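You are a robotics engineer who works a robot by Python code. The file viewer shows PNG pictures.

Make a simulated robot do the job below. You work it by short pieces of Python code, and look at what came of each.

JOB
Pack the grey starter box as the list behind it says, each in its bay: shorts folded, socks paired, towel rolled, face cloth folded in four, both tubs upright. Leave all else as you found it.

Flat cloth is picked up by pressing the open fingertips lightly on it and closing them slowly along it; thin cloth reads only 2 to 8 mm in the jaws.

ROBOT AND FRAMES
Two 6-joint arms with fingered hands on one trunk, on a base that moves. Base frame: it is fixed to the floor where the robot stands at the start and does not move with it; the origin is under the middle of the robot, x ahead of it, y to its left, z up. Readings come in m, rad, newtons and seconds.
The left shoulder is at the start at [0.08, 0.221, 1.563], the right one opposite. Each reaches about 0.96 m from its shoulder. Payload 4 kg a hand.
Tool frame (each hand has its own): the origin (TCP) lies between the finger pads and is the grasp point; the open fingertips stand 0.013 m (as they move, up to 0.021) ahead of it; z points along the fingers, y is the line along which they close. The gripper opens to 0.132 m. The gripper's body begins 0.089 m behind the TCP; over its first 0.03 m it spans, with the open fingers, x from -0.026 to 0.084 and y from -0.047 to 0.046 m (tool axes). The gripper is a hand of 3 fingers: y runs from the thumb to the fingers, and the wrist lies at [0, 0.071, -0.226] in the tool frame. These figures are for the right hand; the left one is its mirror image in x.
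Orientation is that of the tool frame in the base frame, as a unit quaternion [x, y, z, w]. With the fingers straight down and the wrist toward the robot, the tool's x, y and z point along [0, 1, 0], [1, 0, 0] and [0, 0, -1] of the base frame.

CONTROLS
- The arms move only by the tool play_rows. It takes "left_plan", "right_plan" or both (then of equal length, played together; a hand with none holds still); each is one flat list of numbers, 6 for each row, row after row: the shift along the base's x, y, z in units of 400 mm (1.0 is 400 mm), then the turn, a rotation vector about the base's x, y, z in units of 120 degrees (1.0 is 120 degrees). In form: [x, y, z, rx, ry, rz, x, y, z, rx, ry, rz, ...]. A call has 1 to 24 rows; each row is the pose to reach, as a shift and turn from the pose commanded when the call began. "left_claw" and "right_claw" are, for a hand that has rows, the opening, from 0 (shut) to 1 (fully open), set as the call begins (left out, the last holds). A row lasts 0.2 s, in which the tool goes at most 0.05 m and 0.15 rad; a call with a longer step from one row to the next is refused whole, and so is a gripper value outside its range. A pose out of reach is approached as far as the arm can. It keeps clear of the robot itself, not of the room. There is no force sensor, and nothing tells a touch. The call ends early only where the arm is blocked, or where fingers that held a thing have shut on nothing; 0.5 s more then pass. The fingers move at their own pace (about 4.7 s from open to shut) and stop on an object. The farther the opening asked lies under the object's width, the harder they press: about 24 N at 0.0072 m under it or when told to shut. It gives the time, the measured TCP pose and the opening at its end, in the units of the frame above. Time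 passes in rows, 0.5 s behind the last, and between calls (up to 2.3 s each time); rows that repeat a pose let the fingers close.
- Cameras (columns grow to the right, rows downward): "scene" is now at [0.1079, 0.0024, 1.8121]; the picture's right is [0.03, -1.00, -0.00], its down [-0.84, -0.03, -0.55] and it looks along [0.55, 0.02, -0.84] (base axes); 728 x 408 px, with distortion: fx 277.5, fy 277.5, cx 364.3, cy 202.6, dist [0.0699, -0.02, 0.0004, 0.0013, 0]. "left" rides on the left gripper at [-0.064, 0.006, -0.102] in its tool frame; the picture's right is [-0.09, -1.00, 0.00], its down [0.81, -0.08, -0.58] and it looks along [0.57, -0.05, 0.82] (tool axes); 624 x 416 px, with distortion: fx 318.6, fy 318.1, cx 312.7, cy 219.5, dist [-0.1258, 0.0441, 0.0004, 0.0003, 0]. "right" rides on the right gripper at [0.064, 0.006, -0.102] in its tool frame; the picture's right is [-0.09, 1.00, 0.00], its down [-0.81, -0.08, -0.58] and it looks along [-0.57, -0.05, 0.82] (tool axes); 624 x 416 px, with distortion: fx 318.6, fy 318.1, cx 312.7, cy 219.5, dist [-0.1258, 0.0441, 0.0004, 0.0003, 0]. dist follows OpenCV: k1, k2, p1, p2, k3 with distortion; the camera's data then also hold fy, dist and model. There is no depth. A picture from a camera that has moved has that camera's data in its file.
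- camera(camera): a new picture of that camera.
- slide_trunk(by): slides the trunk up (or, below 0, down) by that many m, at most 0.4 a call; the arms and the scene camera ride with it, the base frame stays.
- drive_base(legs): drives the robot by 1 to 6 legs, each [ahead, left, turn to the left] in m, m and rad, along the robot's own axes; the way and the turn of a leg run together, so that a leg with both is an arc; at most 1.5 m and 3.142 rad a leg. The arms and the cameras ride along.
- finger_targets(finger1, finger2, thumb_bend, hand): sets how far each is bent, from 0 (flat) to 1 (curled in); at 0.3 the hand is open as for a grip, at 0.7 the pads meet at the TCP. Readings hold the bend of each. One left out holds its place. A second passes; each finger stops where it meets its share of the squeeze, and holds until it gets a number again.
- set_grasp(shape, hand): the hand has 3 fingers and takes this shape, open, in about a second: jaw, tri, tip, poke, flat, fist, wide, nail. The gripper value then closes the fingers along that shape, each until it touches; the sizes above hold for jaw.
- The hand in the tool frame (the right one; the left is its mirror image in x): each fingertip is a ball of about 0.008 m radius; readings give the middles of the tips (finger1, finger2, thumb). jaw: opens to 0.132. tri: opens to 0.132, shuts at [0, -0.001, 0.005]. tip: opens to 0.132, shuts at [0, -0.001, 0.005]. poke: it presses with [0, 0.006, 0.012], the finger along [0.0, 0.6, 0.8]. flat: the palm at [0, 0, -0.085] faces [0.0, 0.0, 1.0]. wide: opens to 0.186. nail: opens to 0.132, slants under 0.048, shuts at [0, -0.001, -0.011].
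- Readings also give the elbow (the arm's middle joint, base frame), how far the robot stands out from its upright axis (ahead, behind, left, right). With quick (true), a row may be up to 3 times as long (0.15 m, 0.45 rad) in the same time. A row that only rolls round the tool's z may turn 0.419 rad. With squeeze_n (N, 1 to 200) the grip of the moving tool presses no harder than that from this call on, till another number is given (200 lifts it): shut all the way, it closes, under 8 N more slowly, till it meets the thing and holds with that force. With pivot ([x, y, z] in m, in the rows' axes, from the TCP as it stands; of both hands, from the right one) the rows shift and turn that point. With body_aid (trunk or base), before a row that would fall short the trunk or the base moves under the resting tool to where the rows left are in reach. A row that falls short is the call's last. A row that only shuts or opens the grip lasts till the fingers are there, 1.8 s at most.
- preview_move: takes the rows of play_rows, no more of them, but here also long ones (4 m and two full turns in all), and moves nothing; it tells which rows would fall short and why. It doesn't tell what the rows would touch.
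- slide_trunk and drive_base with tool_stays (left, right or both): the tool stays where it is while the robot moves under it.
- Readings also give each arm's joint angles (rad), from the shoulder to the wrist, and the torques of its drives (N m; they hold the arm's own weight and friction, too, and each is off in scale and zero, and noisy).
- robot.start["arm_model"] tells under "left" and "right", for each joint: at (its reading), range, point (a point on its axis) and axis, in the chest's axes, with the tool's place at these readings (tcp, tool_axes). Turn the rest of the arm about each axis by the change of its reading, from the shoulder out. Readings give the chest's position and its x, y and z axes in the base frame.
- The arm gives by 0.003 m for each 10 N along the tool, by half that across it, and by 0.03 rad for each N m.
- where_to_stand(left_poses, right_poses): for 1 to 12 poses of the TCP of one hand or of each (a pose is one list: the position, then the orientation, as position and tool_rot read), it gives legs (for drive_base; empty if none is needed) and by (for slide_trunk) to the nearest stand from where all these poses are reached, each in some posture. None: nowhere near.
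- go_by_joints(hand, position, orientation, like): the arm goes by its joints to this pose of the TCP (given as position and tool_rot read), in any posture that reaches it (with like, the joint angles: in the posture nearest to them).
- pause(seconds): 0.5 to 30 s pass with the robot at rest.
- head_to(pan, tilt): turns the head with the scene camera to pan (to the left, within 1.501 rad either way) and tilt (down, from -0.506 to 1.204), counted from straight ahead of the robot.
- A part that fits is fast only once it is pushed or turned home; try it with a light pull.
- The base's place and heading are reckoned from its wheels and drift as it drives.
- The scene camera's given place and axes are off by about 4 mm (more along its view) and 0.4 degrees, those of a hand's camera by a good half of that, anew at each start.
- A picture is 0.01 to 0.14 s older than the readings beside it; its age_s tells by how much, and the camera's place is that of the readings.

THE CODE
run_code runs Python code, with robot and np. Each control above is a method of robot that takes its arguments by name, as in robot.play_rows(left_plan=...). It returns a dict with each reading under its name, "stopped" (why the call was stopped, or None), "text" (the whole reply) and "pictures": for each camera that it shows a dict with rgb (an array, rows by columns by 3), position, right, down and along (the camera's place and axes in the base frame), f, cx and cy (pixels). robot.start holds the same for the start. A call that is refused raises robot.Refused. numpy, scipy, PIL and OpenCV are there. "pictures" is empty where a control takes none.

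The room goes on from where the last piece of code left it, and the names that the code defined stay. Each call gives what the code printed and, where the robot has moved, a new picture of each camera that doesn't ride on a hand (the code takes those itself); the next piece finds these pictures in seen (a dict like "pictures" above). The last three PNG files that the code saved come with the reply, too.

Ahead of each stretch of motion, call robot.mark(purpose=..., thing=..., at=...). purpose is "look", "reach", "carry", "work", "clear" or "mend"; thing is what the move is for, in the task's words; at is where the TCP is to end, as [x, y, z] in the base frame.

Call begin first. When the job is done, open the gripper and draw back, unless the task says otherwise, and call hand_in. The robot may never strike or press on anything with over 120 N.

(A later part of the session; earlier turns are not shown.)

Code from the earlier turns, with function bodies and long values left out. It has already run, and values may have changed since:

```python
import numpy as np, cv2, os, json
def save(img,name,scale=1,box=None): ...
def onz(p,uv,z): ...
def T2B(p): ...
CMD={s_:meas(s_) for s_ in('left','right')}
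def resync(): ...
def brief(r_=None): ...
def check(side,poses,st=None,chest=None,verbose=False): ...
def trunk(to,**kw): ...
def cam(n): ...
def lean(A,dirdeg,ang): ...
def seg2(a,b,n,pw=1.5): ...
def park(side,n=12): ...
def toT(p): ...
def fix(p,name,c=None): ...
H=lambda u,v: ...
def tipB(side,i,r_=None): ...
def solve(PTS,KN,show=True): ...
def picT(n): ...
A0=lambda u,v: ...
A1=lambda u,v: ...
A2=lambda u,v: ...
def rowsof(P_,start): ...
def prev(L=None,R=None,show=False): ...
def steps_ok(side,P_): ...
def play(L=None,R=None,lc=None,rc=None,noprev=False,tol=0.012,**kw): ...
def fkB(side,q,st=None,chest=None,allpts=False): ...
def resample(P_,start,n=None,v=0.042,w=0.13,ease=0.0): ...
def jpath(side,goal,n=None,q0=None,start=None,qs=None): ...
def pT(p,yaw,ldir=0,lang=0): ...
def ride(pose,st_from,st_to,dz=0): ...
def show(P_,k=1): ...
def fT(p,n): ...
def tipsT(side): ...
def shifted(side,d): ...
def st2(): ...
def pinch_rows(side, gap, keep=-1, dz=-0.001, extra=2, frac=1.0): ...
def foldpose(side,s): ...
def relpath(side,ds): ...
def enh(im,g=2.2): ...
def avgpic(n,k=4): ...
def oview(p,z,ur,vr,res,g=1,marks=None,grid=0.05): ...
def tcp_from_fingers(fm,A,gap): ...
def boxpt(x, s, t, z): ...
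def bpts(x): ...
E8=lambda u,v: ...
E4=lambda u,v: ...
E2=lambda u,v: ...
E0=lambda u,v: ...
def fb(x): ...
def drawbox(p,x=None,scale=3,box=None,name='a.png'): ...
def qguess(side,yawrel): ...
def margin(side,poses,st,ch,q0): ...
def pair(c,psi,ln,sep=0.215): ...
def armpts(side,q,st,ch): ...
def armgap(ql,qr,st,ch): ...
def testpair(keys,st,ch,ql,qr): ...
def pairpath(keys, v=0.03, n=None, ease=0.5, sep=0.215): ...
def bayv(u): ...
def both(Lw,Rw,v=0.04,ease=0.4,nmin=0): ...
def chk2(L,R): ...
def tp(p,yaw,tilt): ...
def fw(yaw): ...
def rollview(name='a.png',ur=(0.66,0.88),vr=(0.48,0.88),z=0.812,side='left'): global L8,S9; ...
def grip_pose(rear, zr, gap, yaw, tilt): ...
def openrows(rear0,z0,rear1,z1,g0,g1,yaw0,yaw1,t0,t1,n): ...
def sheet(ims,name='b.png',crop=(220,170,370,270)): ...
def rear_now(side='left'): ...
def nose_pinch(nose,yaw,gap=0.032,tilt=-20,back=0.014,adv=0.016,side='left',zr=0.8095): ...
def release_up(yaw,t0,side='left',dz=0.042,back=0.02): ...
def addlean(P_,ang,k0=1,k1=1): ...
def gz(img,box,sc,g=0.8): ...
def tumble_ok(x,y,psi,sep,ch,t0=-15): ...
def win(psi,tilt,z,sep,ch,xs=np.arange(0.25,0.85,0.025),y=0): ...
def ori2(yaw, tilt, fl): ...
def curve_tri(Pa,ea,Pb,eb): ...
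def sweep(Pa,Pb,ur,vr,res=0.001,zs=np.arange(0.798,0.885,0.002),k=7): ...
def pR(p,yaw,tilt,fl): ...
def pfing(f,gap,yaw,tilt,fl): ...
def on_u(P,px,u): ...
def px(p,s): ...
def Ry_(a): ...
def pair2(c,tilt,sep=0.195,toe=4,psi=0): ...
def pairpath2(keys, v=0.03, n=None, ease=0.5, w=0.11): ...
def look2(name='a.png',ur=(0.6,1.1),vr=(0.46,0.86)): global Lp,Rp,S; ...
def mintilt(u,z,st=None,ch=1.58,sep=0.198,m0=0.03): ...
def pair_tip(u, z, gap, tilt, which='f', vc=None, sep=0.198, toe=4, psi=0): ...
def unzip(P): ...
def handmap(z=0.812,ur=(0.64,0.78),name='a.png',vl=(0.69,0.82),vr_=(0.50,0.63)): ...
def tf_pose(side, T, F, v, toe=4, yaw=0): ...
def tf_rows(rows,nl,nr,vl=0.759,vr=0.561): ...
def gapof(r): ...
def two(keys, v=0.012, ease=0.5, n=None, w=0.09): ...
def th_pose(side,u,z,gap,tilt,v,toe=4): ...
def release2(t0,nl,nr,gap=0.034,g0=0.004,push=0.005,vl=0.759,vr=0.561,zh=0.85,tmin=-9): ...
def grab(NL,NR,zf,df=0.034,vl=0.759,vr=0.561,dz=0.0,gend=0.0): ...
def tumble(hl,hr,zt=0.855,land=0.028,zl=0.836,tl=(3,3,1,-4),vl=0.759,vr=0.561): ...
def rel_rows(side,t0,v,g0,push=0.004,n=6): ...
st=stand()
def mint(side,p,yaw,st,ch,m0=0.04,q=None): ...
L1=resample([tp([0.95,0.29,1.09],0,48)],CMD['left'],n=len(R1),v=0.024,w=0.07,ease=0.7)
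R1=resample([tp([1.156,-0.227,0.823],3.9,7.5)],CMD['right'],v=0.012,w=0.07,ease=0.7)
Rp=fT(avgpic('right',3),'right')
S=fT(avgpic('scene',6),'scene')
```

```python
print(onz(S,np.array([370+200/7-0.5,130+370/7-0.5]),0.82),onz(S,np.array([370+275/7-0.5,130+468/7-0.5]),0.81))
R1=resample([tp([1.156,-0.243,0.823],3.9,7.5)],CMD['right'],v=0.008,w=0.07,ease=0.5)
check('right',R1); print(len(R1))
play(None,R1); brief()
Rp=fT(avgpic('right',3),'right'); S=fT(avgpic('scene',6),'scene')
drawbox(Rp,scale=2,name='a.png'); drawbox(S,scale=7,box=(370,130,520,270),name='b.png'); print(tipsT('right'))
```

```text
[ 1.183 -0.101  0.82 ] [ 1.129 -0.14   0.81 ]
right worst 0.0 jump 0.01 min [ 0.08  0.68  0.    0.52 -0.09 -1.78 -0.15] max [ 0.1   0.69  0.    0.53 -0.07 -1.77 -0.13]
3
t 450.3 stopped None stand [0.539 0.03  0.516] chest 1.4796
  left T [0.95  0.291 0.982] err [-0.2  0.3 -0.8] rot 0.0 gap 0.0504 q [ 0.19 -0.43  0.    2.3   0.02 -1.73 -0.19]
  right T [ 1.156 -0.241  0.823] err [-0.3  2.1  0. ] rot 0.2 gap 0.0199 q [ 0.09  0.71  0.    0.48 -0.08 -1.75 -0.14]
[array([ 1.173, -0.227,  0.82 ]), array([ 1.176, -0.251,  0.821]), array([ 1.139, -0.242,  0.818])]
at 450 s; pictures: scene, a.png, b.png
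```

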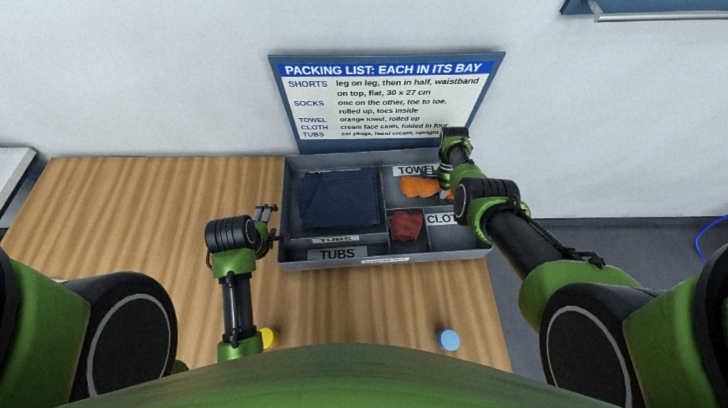

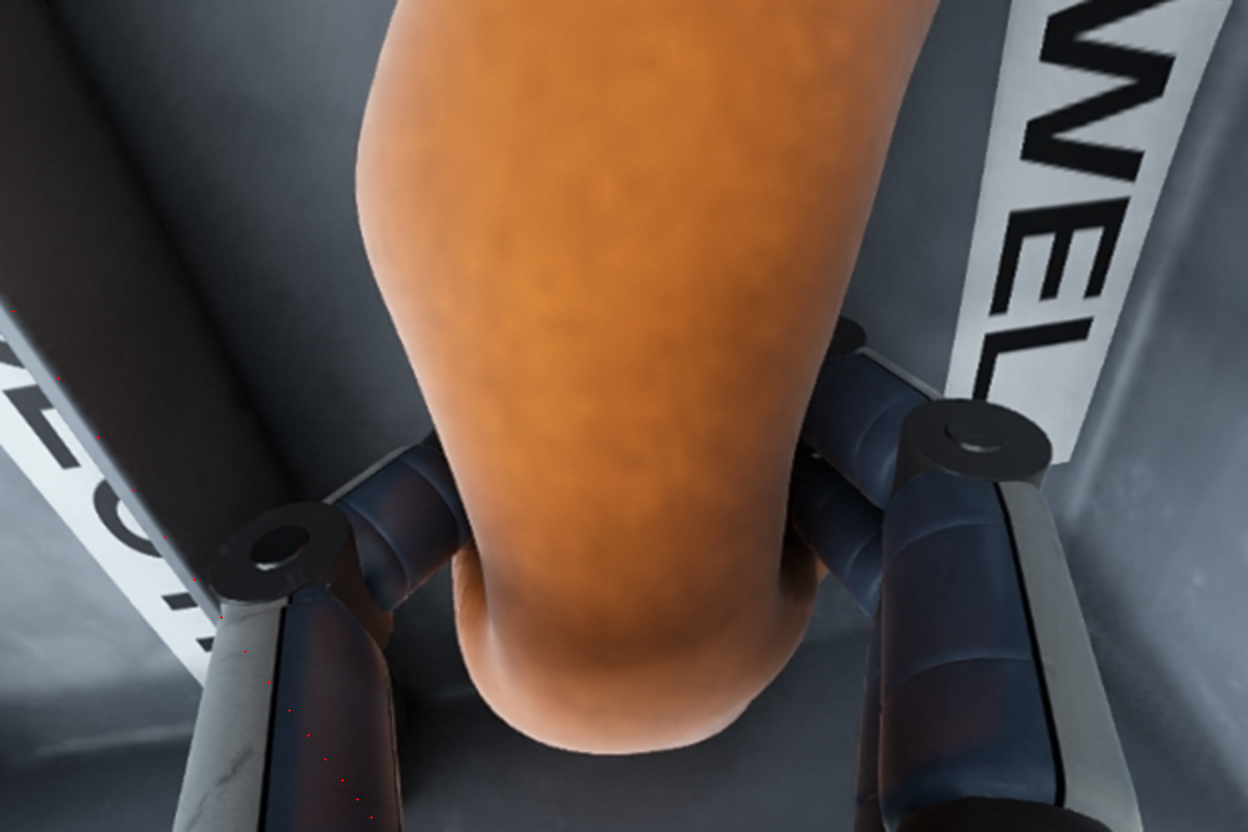

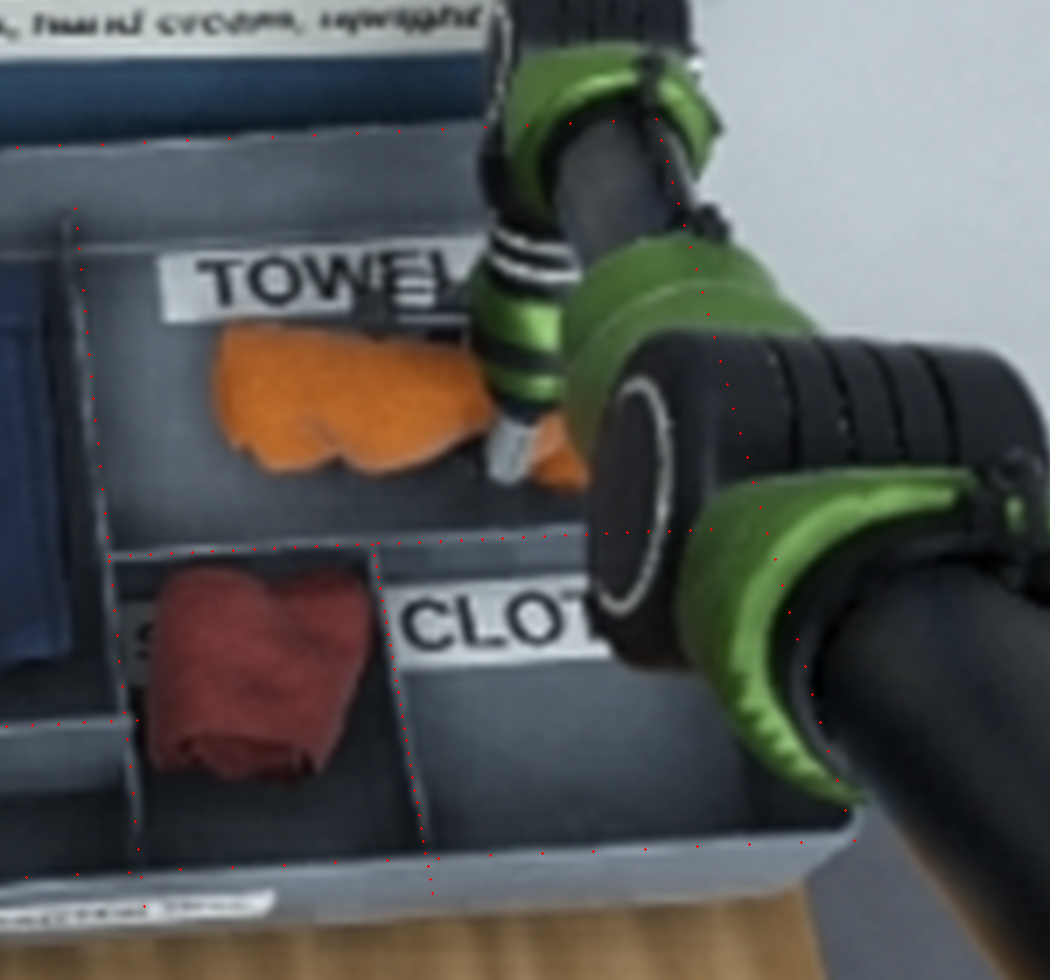

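```python
R1=resample([tp([1.156,-0.192,0.822],3.9,7.5)],CMD['right'],v=0.014,w=0.07,ease=0.7)
check('right',R1); print(len(R1))
robot.mark(purpose="mend",thing="orange towel roll: draw it straight in the bay",at=[float(x) for x in R1[-1][0]])
play(None,R1); brief()
Rp=fT(avgpic('right',3),'right'); S=fT(avgpic('scene',6),'scene')
drawbox(Rp,scale=2,name='a.png'); drawbox(S,scale=7,box=(370,130,520,270),name='b.png'); print(tipsT('right'))
```

```text
right worst 0.0 jump 0.02 min [ 0.01  0.67  0.    0.52 -0.08 -1.78 -0.14] max [ 0.09  0.68  0.    0.54 -0.04 -1.77 -0.06]
6
t 452.2 stopped None stand [0.539 0.03  0.516] chest 1.4796
  left T [0.95  0.291 0.982] err [ 0.1 -0.1 -0.8] rot 0.1 gap 0.0504 q [ 0.19 -0.44  0.    2.3   0.02 -1.73 -0.19]
  right T [ 1.156 -0.192  0.822] err [-0.4  0.2 -0.2] rot 0.1 gap 0.0197 q [-0.    0.69  0.    0.51 -0.03 -1.77 -0.06]
[array([ 1.173, -0.178,  0.819]), array([ 1.176, -0.203,  0.82 ]), array([ 1.139, -0.193,  0.816])]
at 452 s; pictures: scene, a.png, b.png
```

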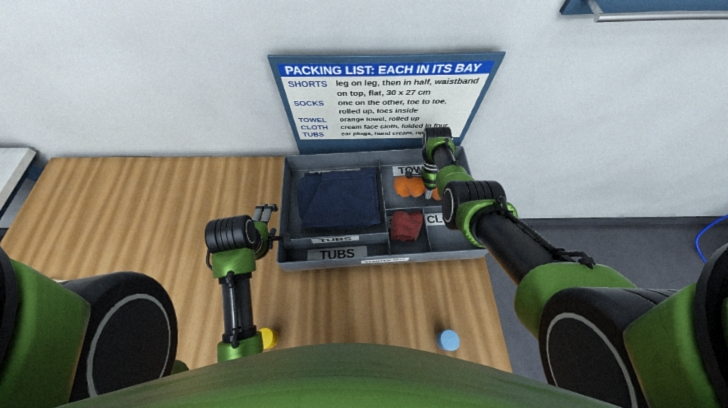

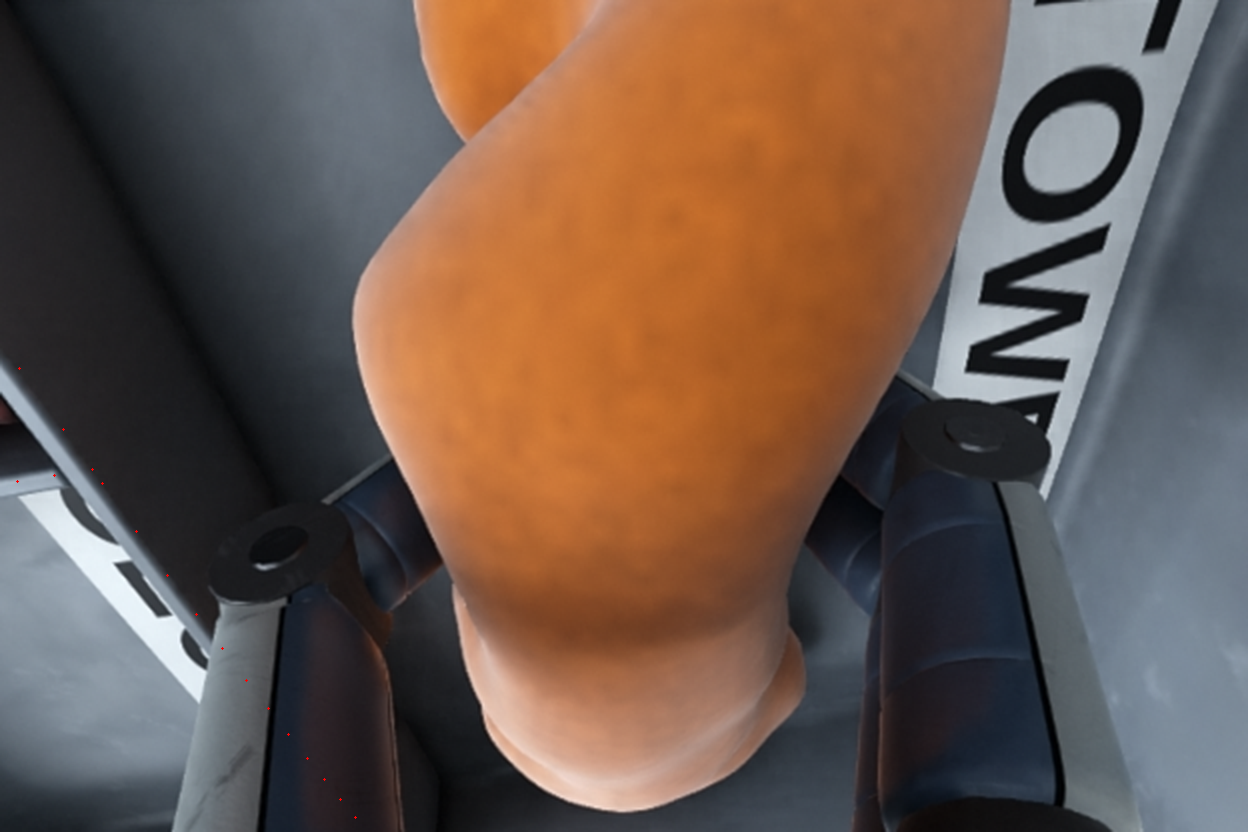

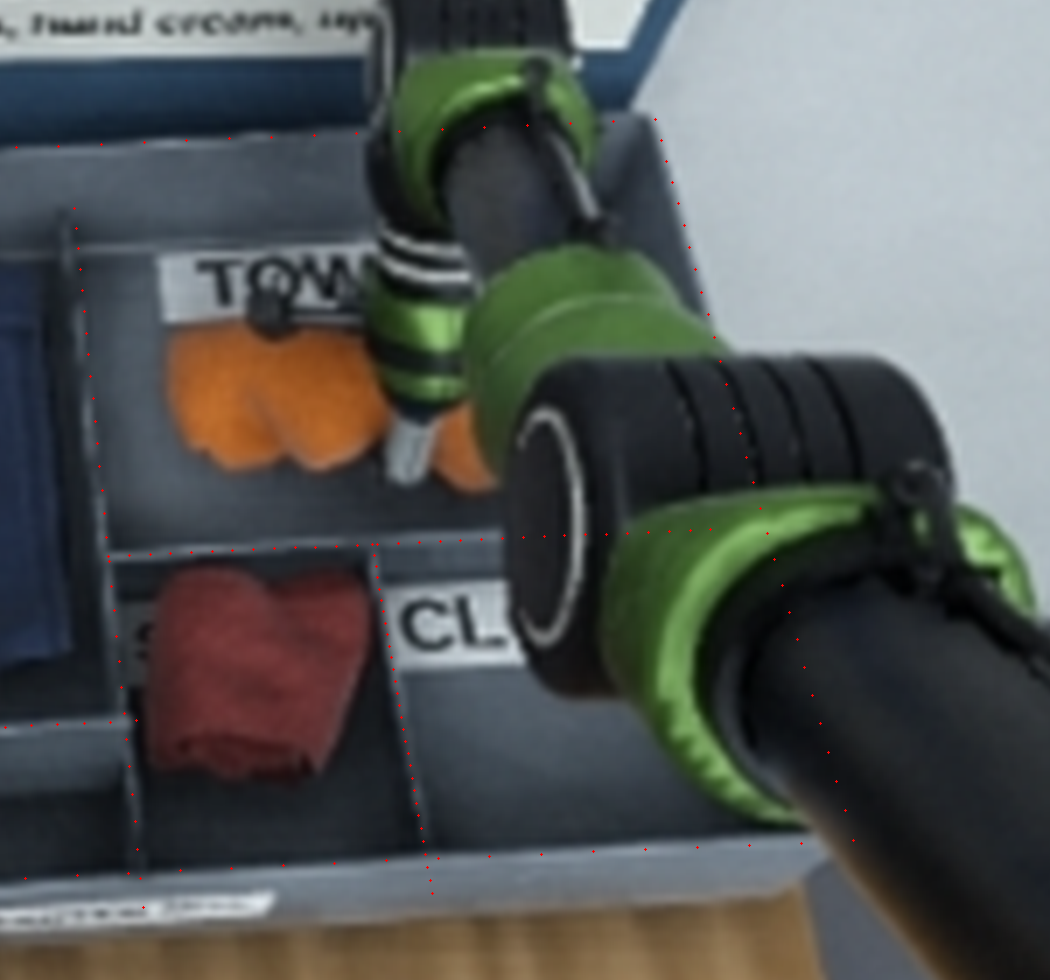

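```python
ra=resample([tp([1.161,-0.192,0.831],3.9,7.5)],CMD['right'],n=13,v=0.014,w=0.07,ease=0.0)
rb=resample([tp([1.162,-0.192,0.87],3.9,11),tp([1.15,-0.192,0.93],3.9,29),tp([1.12,-0.192,0.975],3.9,41)],ra[-1],v=0.024,w=0.09,ease=0.6)
R1=ra+rb; check('right',R1); print(len(R1))
robot.mark(purpose="clear",thing="orange towel roll",at=[float(x) for x in R1[-1][0]])
play(None,R1,None,0.098/0.132); brief()
Rp=fT(avgpic('right',3),'right'); S=fT(avgpic('scene',6),'scene')
drawbox(Rp,scale=2,name='a.png'); drawbox(S,scale=7,box=(370,130,520,270),name='b.png'); print(tipsT('right'))
```

```text
right worst 0.0011 jump 0.19 min [ 0.01  0.08  0.    0.54 -0.04 -2.   -0.09] max [ 0.03  0.68  0.    1.85  0.   -1.78 -0.06]
23
t 458.0 stopped None stand [0.539 0.03  0.516] chest 1.4796
  left T [0.95  0.291 0.982] err [-0.2 -0.  -0.7] rot 0.1 gap 0.0504 q [ 0.19 -0.43  0.    2.3   0.02 -1.73 -0.19]
  right T [ 1.119 -0.192  0.975] err [-1.1  0.5  0.3] rot 0.3 gap 0.0979 q [ 0.02  0.09  0.    1.84  0.   -1.91 -0.08]
[array([ 1.163, -0.176,  1.008]), array([ 1.165, -0.2  ,  1.008]), array([ 1.078, -0.194,  0.935])]
at 458 s; pictures: scene, a.png, b.png
```

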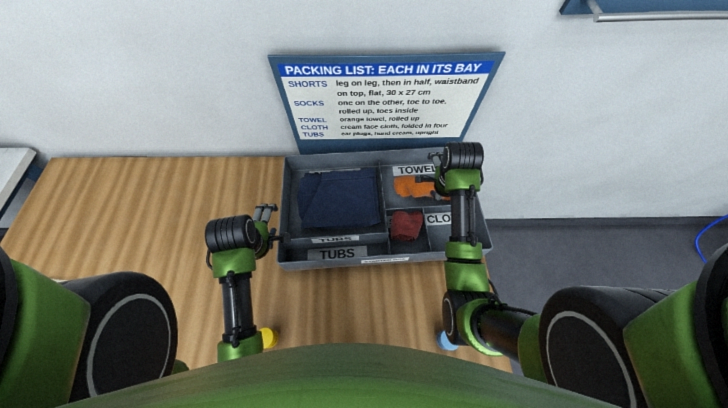

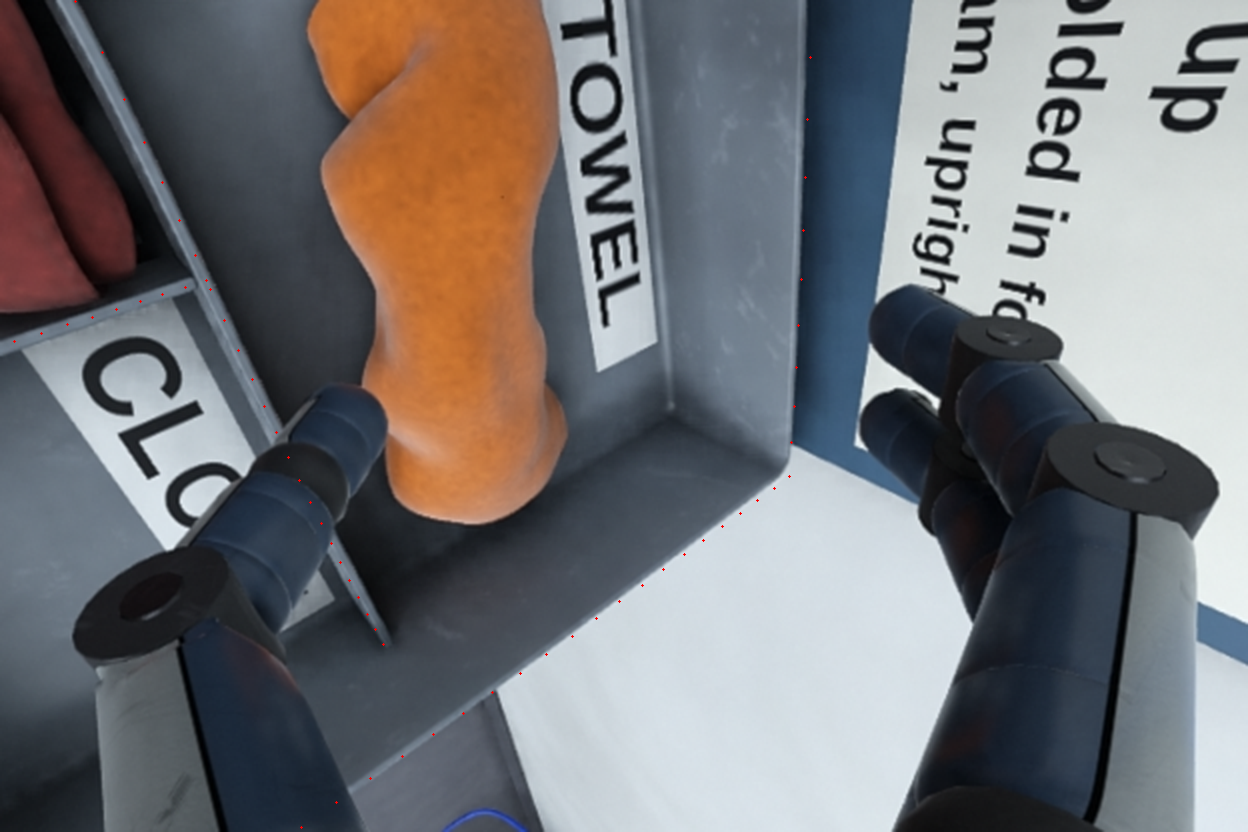

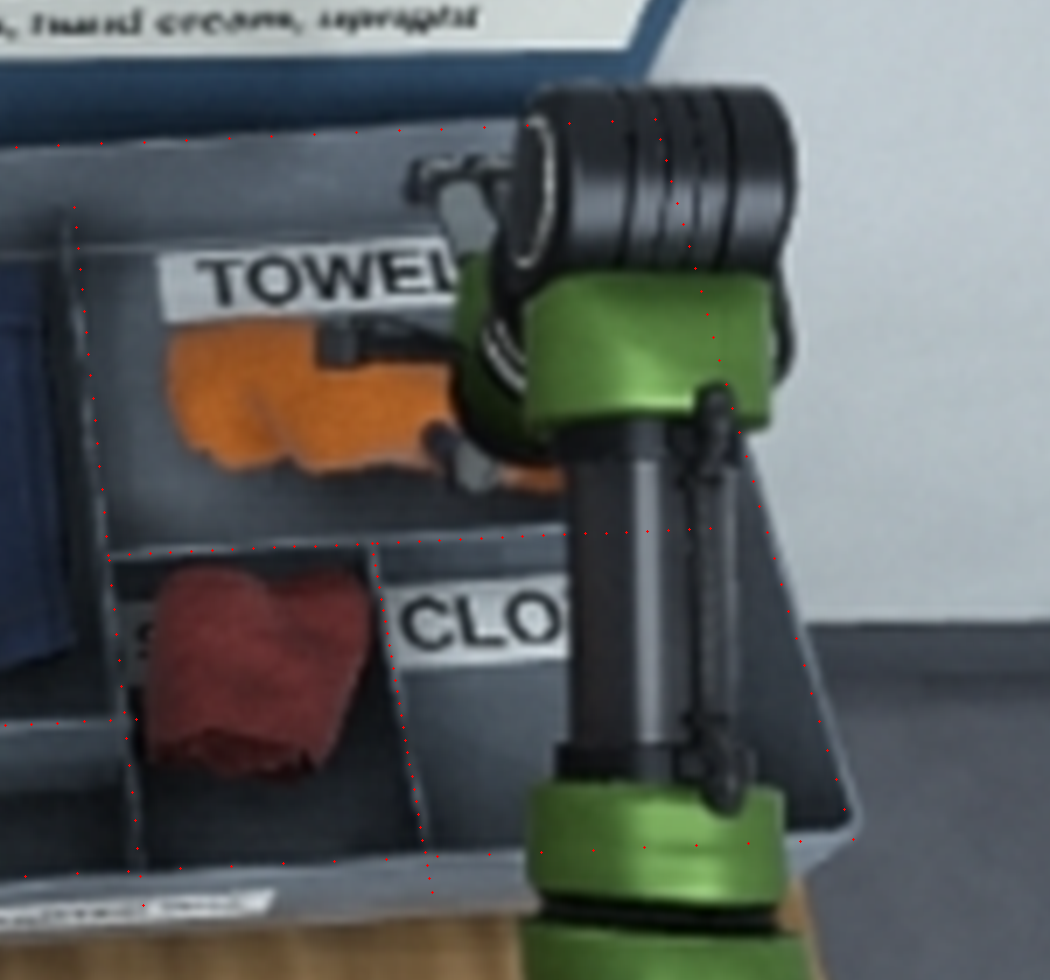

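```python
save(oview(Rp,0.825,(1.05,1.26),(-0.37,-0.03),0.0003,1.3,grid=0.02),'a.png'); save(oview(S,0.825,(1.05,1.26),(-0.37,-0.03),0.0003,1.3,grid=0.02),'b.png')
save(gz(enh(Rp['rgb'],1.3),(130,0,310,280),4),'c.png')
```

```text
at 458 s; pictures: a.png, b.png, c.png
```

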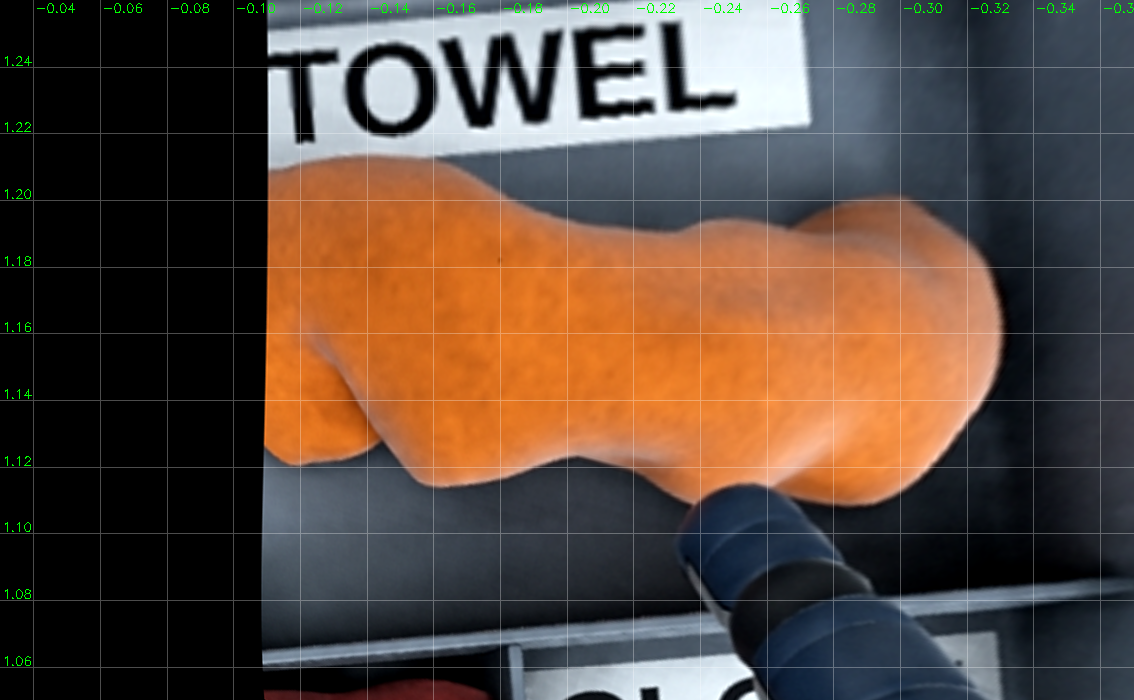

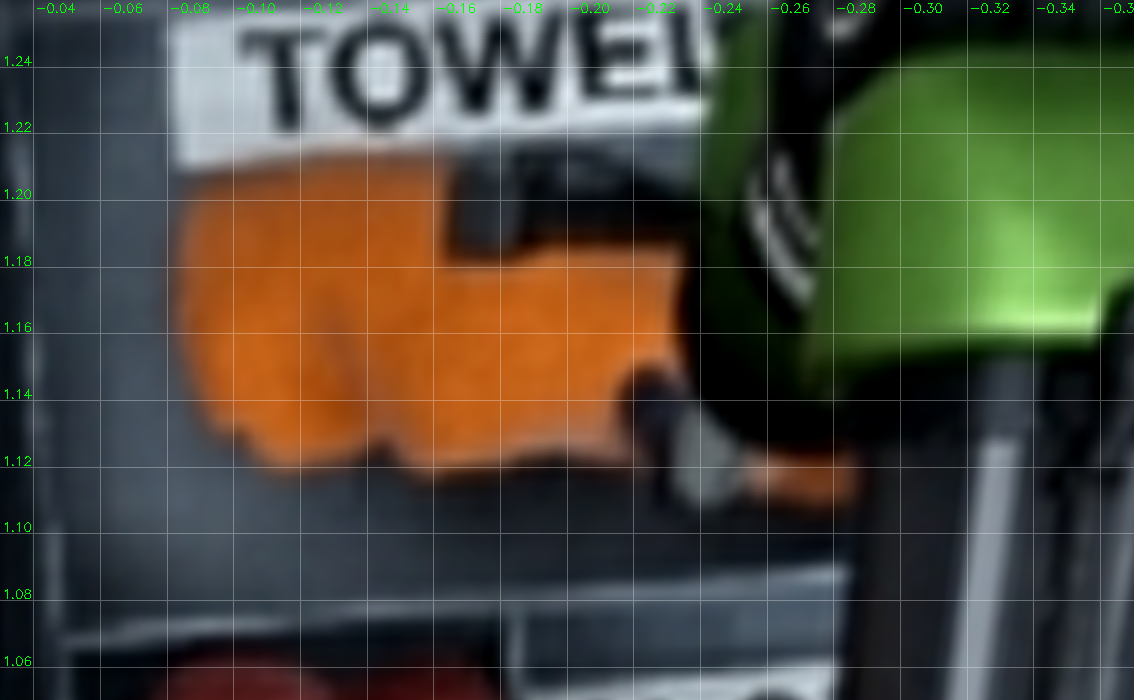

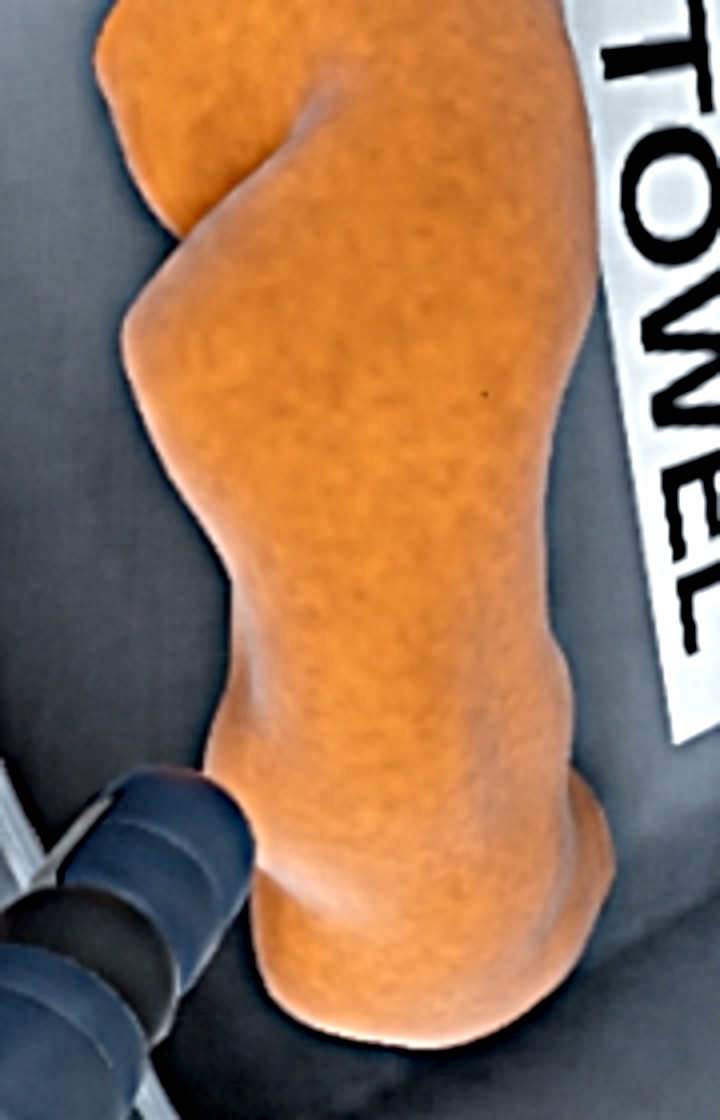

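```python
print([ (u,z,mint('right',[u,v,z],3.9,st,1.4796,0.02)) for u,v,z in((1.164,-0.115,0.826),(1.164,-0.115,0.819),(1.164,-0.09,0.826),(1.164,-0.115,0.87),(1.155,-0.12,0.92))])
G=tp([1.164,-0.115,0.8265],3.9,7.5)
R1=resample([tp([1.15,-0.135,0.93],3.9,30),tp([1.164,-0.115,0.875],3.9,13),G],CMD['right'],v=0.024,w=0.09,ease=0.7)
check('right',R1); print(len(R1))
robot.mark(purpose="mend",thing="orange towel roll: draw its left end straight",at=[float(x) for x in G[0]])
play(None,R1,None,0.112/0.132); brief()
Rp=fT(avgpic('right',3),'right'); S=fT(avgpic('scene',6),'scene')
drawbox(Rp,scale=2,name='a.png'); drawbox(S,scale=7,box=(370,130,520,270),name='b.png'); print(tipsT('right'))
```

```text
[(1.164, 0.826, 8), (1.164, 0.819, 9), (1.164, 0.826, 9), (1.164, 0.87, 2), (1.155, 0.92, 26)]
right worst 0.0 jump 0.18 min [-0.13  0.09  0.    0.35 -0.   -1.99 -0.08] max [ 0.02  0.78  0.    1.83  0.04 -1.7   0.07]
13
t 461.5 stopped None stand [0.539 0.03  0.516] chest 1.4794
  left T [0.95  0.291 0.982] err [-0.1  0.1 -0.7] rot 0.0 gap 0.0504 q [ 0.19 -0.44  0.    2.3   0.02 -1.73 -0.19]
  right T [ 1.164 -0.115  0.828] err [-0.2  0.5  1.1] rot 0.3 gap 0.1121 q [-0.13  0.82  0.    0.27  0.04 -1.66  0.07]
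[array([ 1.227, -0.099,  0.831]), array([ 1.228, -0.122,  0.831]), array([ 1.1  , -0.119,  0.815])]
at 461 s; pictures: scene, a.png, b.png
```

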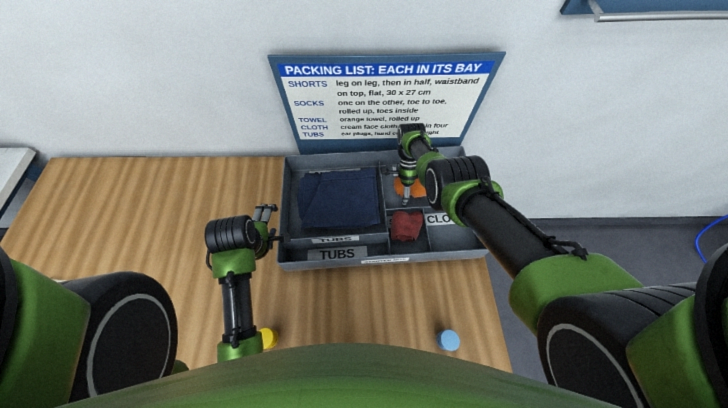

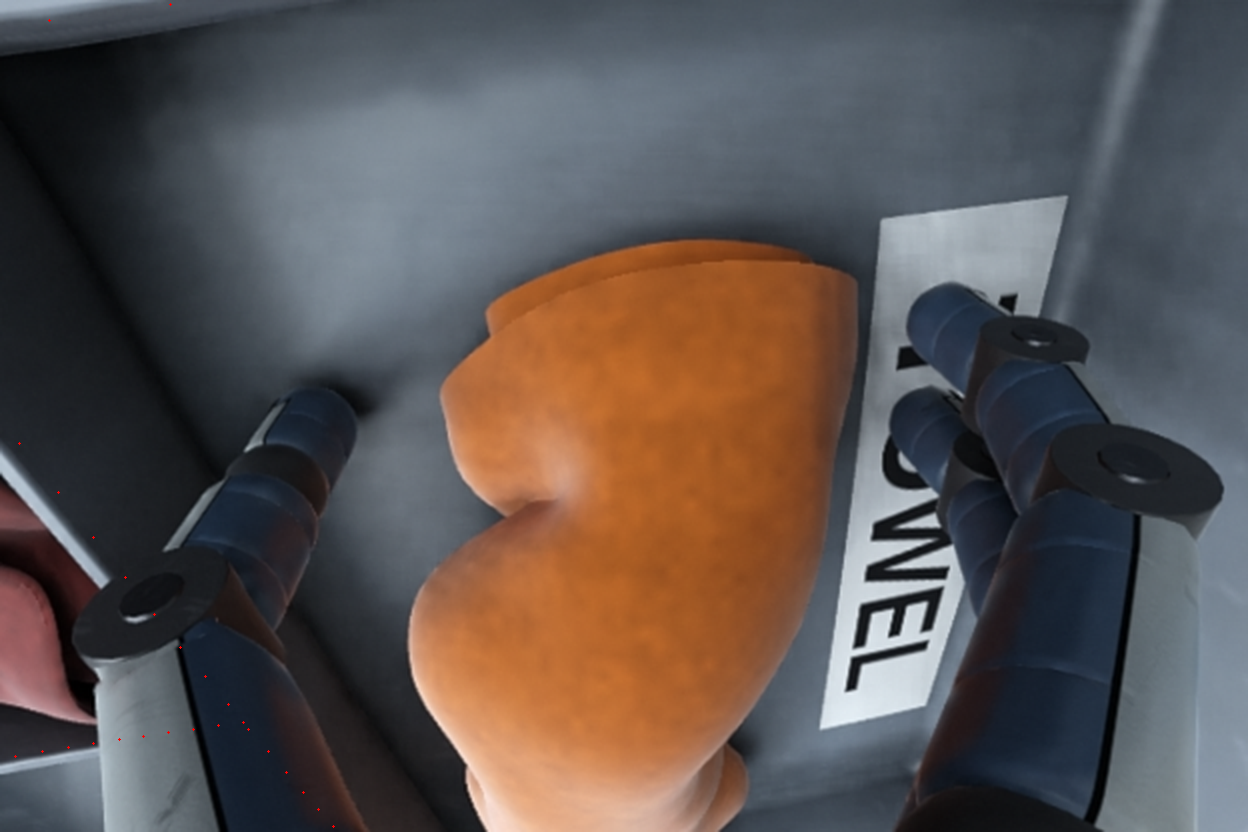

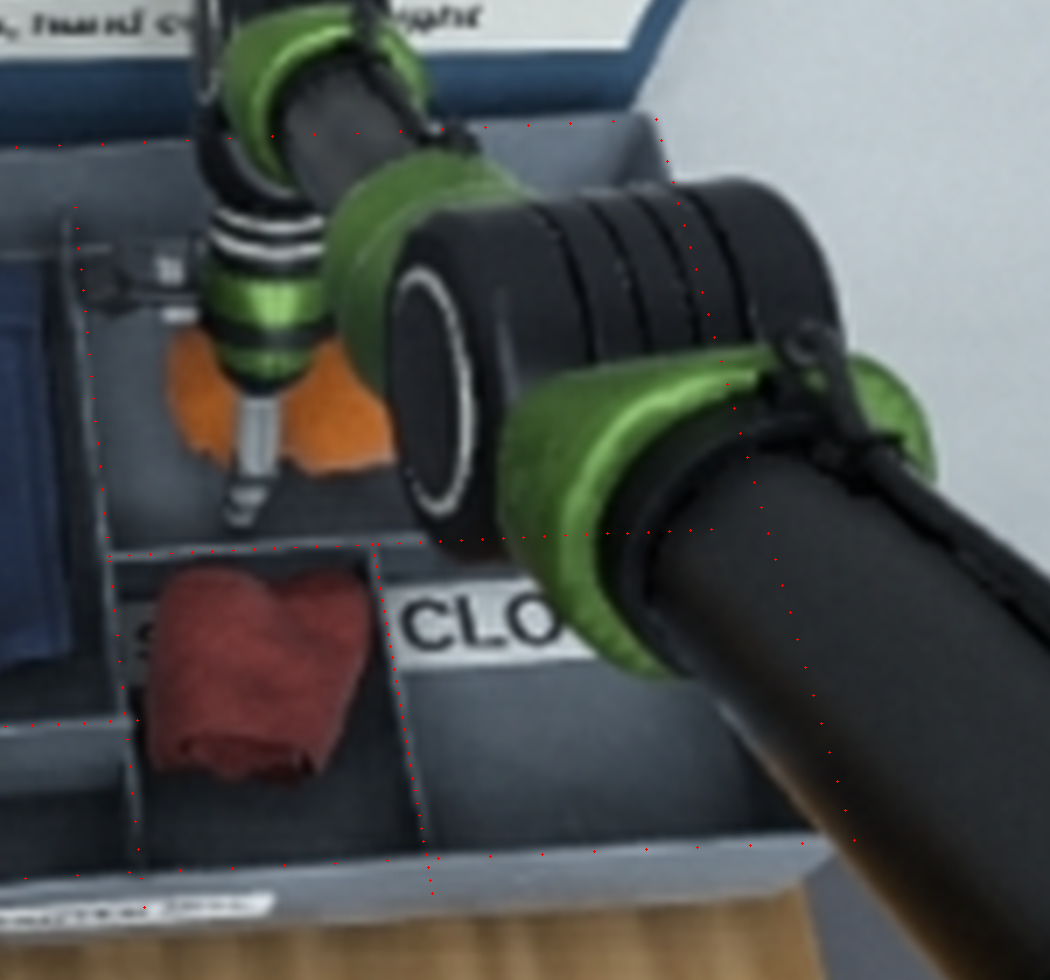

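```python
ra=resample([tp([1.164,-0.122,0.8275],3.9,8.5)],CMD['right'],n=4,v=0.014)
ra+=resample([tp([1.163,-0.122,0.8215],3.9,9)],ra[-1],n=9,v=0.014)
check('right',ra)
play(None,ra,None,0.040/0.132); brief()
Rp=fT(avgpic('right',3),'right'); drawbox(Rp,scale=2,name='a.png'); print(tipsT('right'))
```

```text
right worst 0.0 jump 0.03 min [-0.12  0.71  0.    0.39  0.03 -1.75  0.05] max [-0.11  0.76  0.    0.49  0.03 -1.72  0.06]
t 464.2 stopped None stand [0.539 0.03  0.516] chest 1.4795
  left T [0.95  0.291 0.982] err [-0.4  0.1 -0.6] rot 0.0 gap 0.0504 q [ 0.19 -0.44  0.    2.3   0.02 -1.73 -0.19]
  right T [ 1.163 -0.122  0.824] err [-0.   0.3  2.7] rot 0.3 gap 0.0221 q [-0.12  0.73  0.    0.44  0.03 -1.71  0.06]
[array([ 1.181, -0.108,  0.823]), array([ 1.182, -0.132,  0.822]), array([ 1.147, -0.123,  0.817])]
at 464 s; pictures: scene, a.png
```

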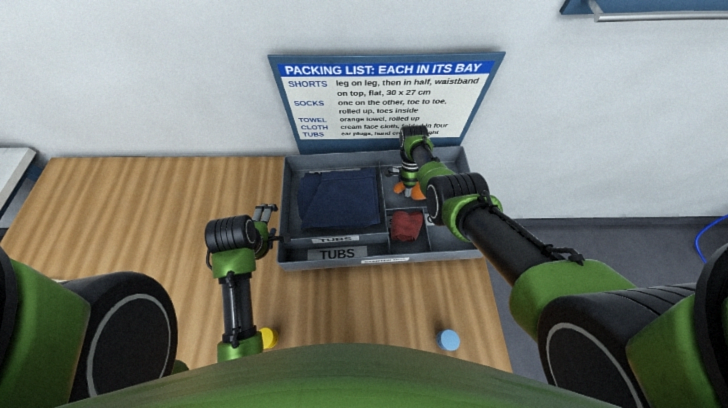

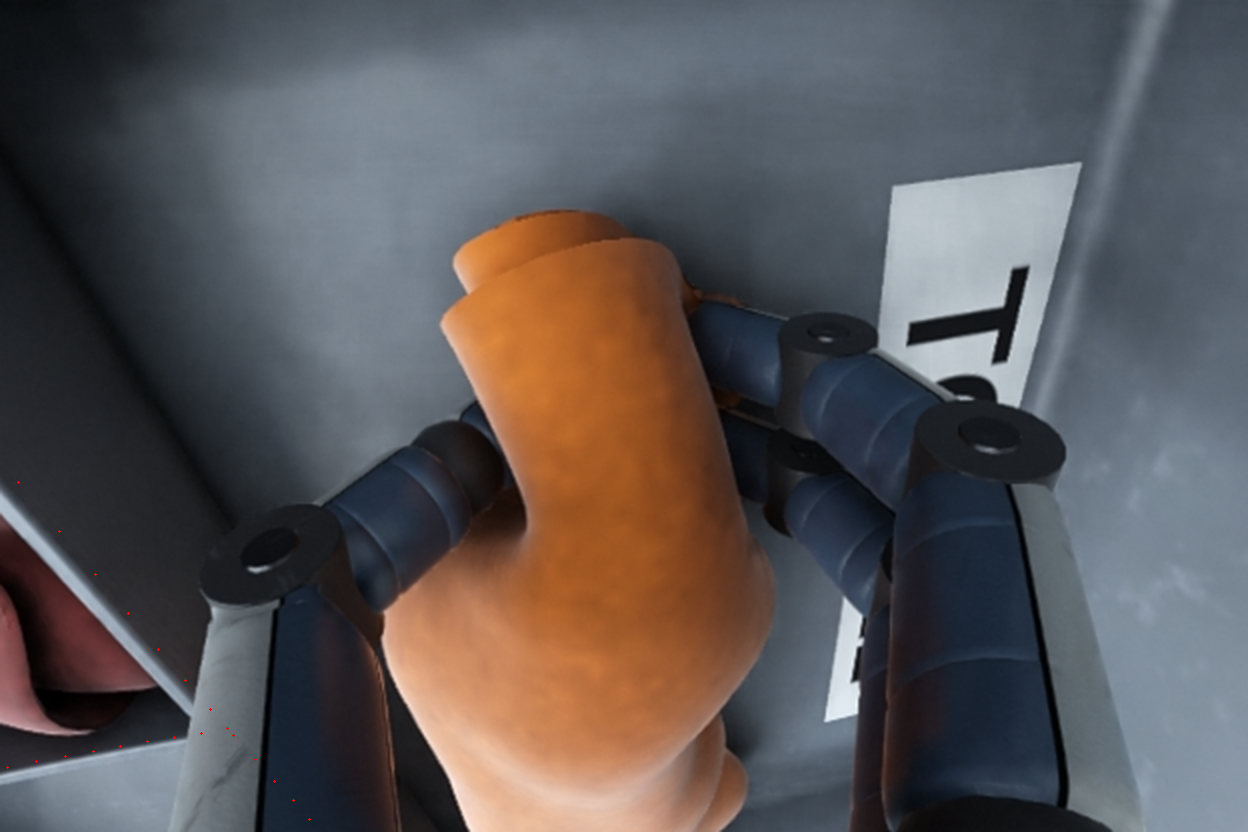

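```python
R1=resample([tp([1.162,-0.114,0.832],1,9),tp([1.160,-0.097,0.832],-3,9.5),tp([1.159,-0.091,0.826],-4,10)],CMD['right'],v=0.01,w=0.06,ease=0.6)
check('right',R1); print(len(R1))
play(None,R1); brief()
Rp=fT(avgpic('right',3),'right'); S=fT(avgpic('scene',6),'scene')
drawbox(Rp,scale=2,name='a.png'); drawbox(S,scale=7,box=(370,130,520,270),name='b.png'); print(tipsT('right'))
```

```text
right worst 0.0 jump 0.06 min [-0.16  0.66  0.    0.51  0.04 -1.79  0.07] max [-0.12  0.7   0.    0.6   0.12 -1.75  0.23]
6
t 466.0 stopped None stand [0.539 0.03  0.516] chest 1.4794
  left T [0.95  0.291 0.982] err [ 0.   0.1 -0.7] rot 0.0 gap 0.0504 q [ 0.19 -0.44  0.    2.3   0.02 -1.73 -0.19]
  right T [ 1.158 -0.091  0.827] err [-1.  -0.2  1.3] rot 0.3 gap 0.0216 q [-0.17  0.67  0.    0.57  0.13 -1.75  0.23]
[array([ 1.179, -0.08 ,  0.825]), array([ 1.177, -0.104,  0.826]), array([ 1.139, -0.089,  0.819])]
at 466 s; pictures: scene, a.png, b.png
```

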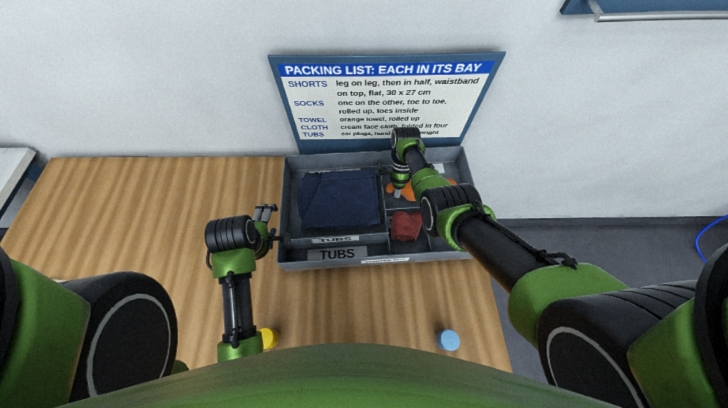

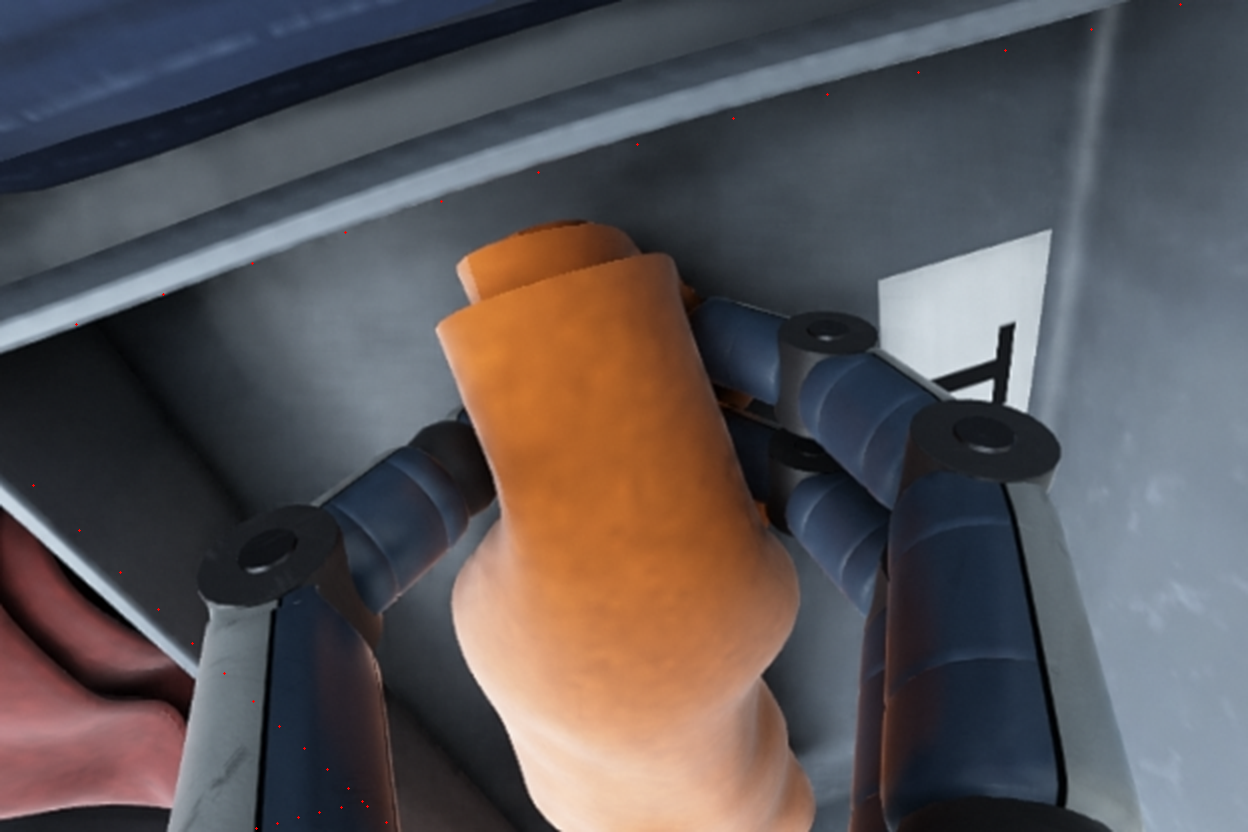

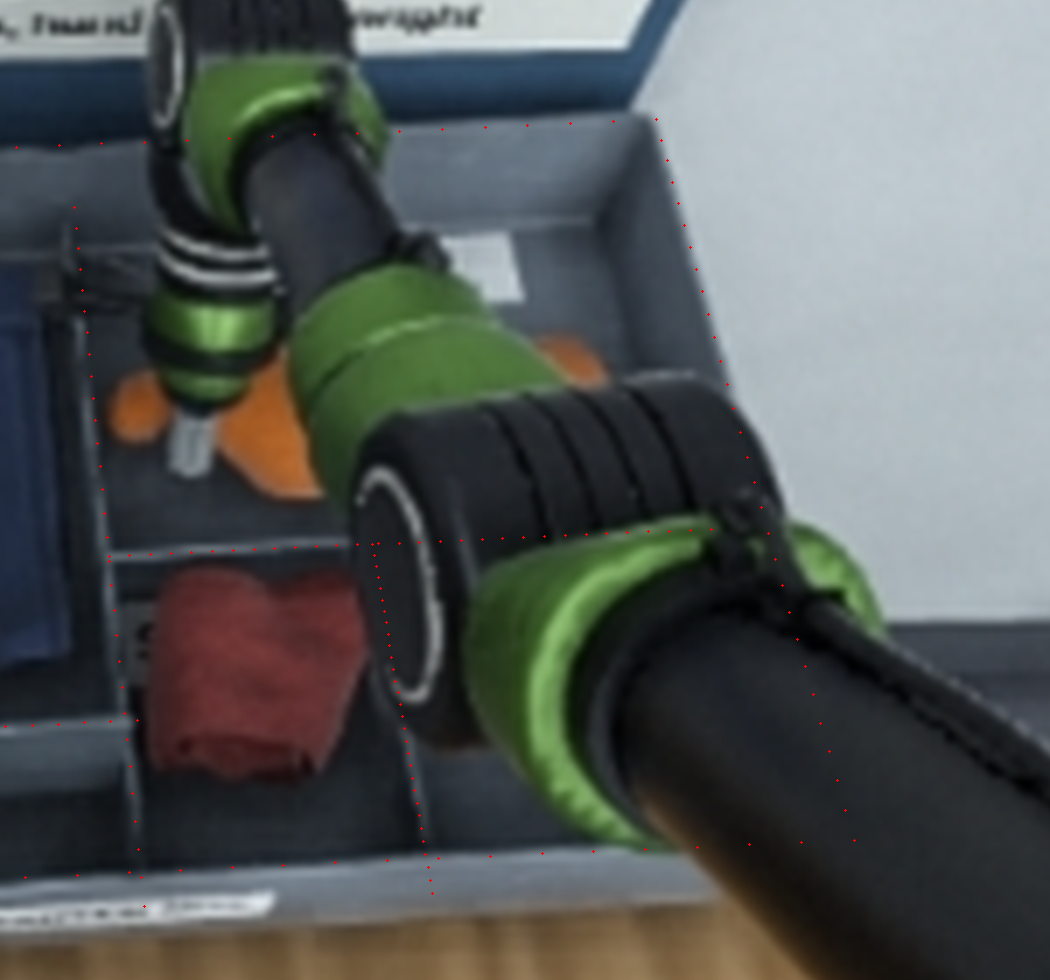

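```python
ra=resample([tp([1.161,-0.091,0.832],-4,9.5)],CMD['right'],n=11,v=0.014,w=0.07,ease=0.0)
rb=resample([tp([1.161,-0.091,0.872],-4,13),tp([1.14,-0.085,0.93],-2,31),tp([1.07,-0.08,0.965],0,44)],ra[-1],v=0.024,w=0.09,ease=0.6)
R1=ra+rb; check('right',R1); print(len(R1))
robot.mark(purpose="clear",thing="orange towel roll",at=[float(x) for x in R1[-1][0]])
play(None,R1,None,0.085/0.132); brief()
Rp=fT(avgpic('right',3),'right'); S=fT(avgpic('scene',6),'scene')
drawbox(Rp,scale=2,name='a.png'); drawbox(S,scale=7,box=(370,130,520,270),name='b.png'); save(oview(Rp,0.825,(1.05,1.26),(-0.37,-0.03),0.0003,1.3,grid=0.02),'c.png')
```

```text
right worst 0.0 jump 0.17 min [-0.31 -0.05  0.    0.58 -0.02 -1.97  0.23] max [-0.16  0.67  0.    1.95  0.12 -1.76  0.31]
23
t 471.8 stopped None stand [0.539 0.03  0.516] chest 1.4794
  left T [0.95  0.291 0.982] err [ 0.1  0.2 -0.8] rot 0.0 gap 0.0504 q [ 0.19 -0.43  0.    2.3   0.02 -1.73 -0.19]
  right T [ 1.069 -0.08   0.967] err [-1.2 -0.2  2.4] rot 0.2 gap 0.0848 q [-0.32 -0.04  0.    1.94 -0.02 -1.84  0.32]
at 472 s; pictures: scene, a.png, b.png, c.png
```

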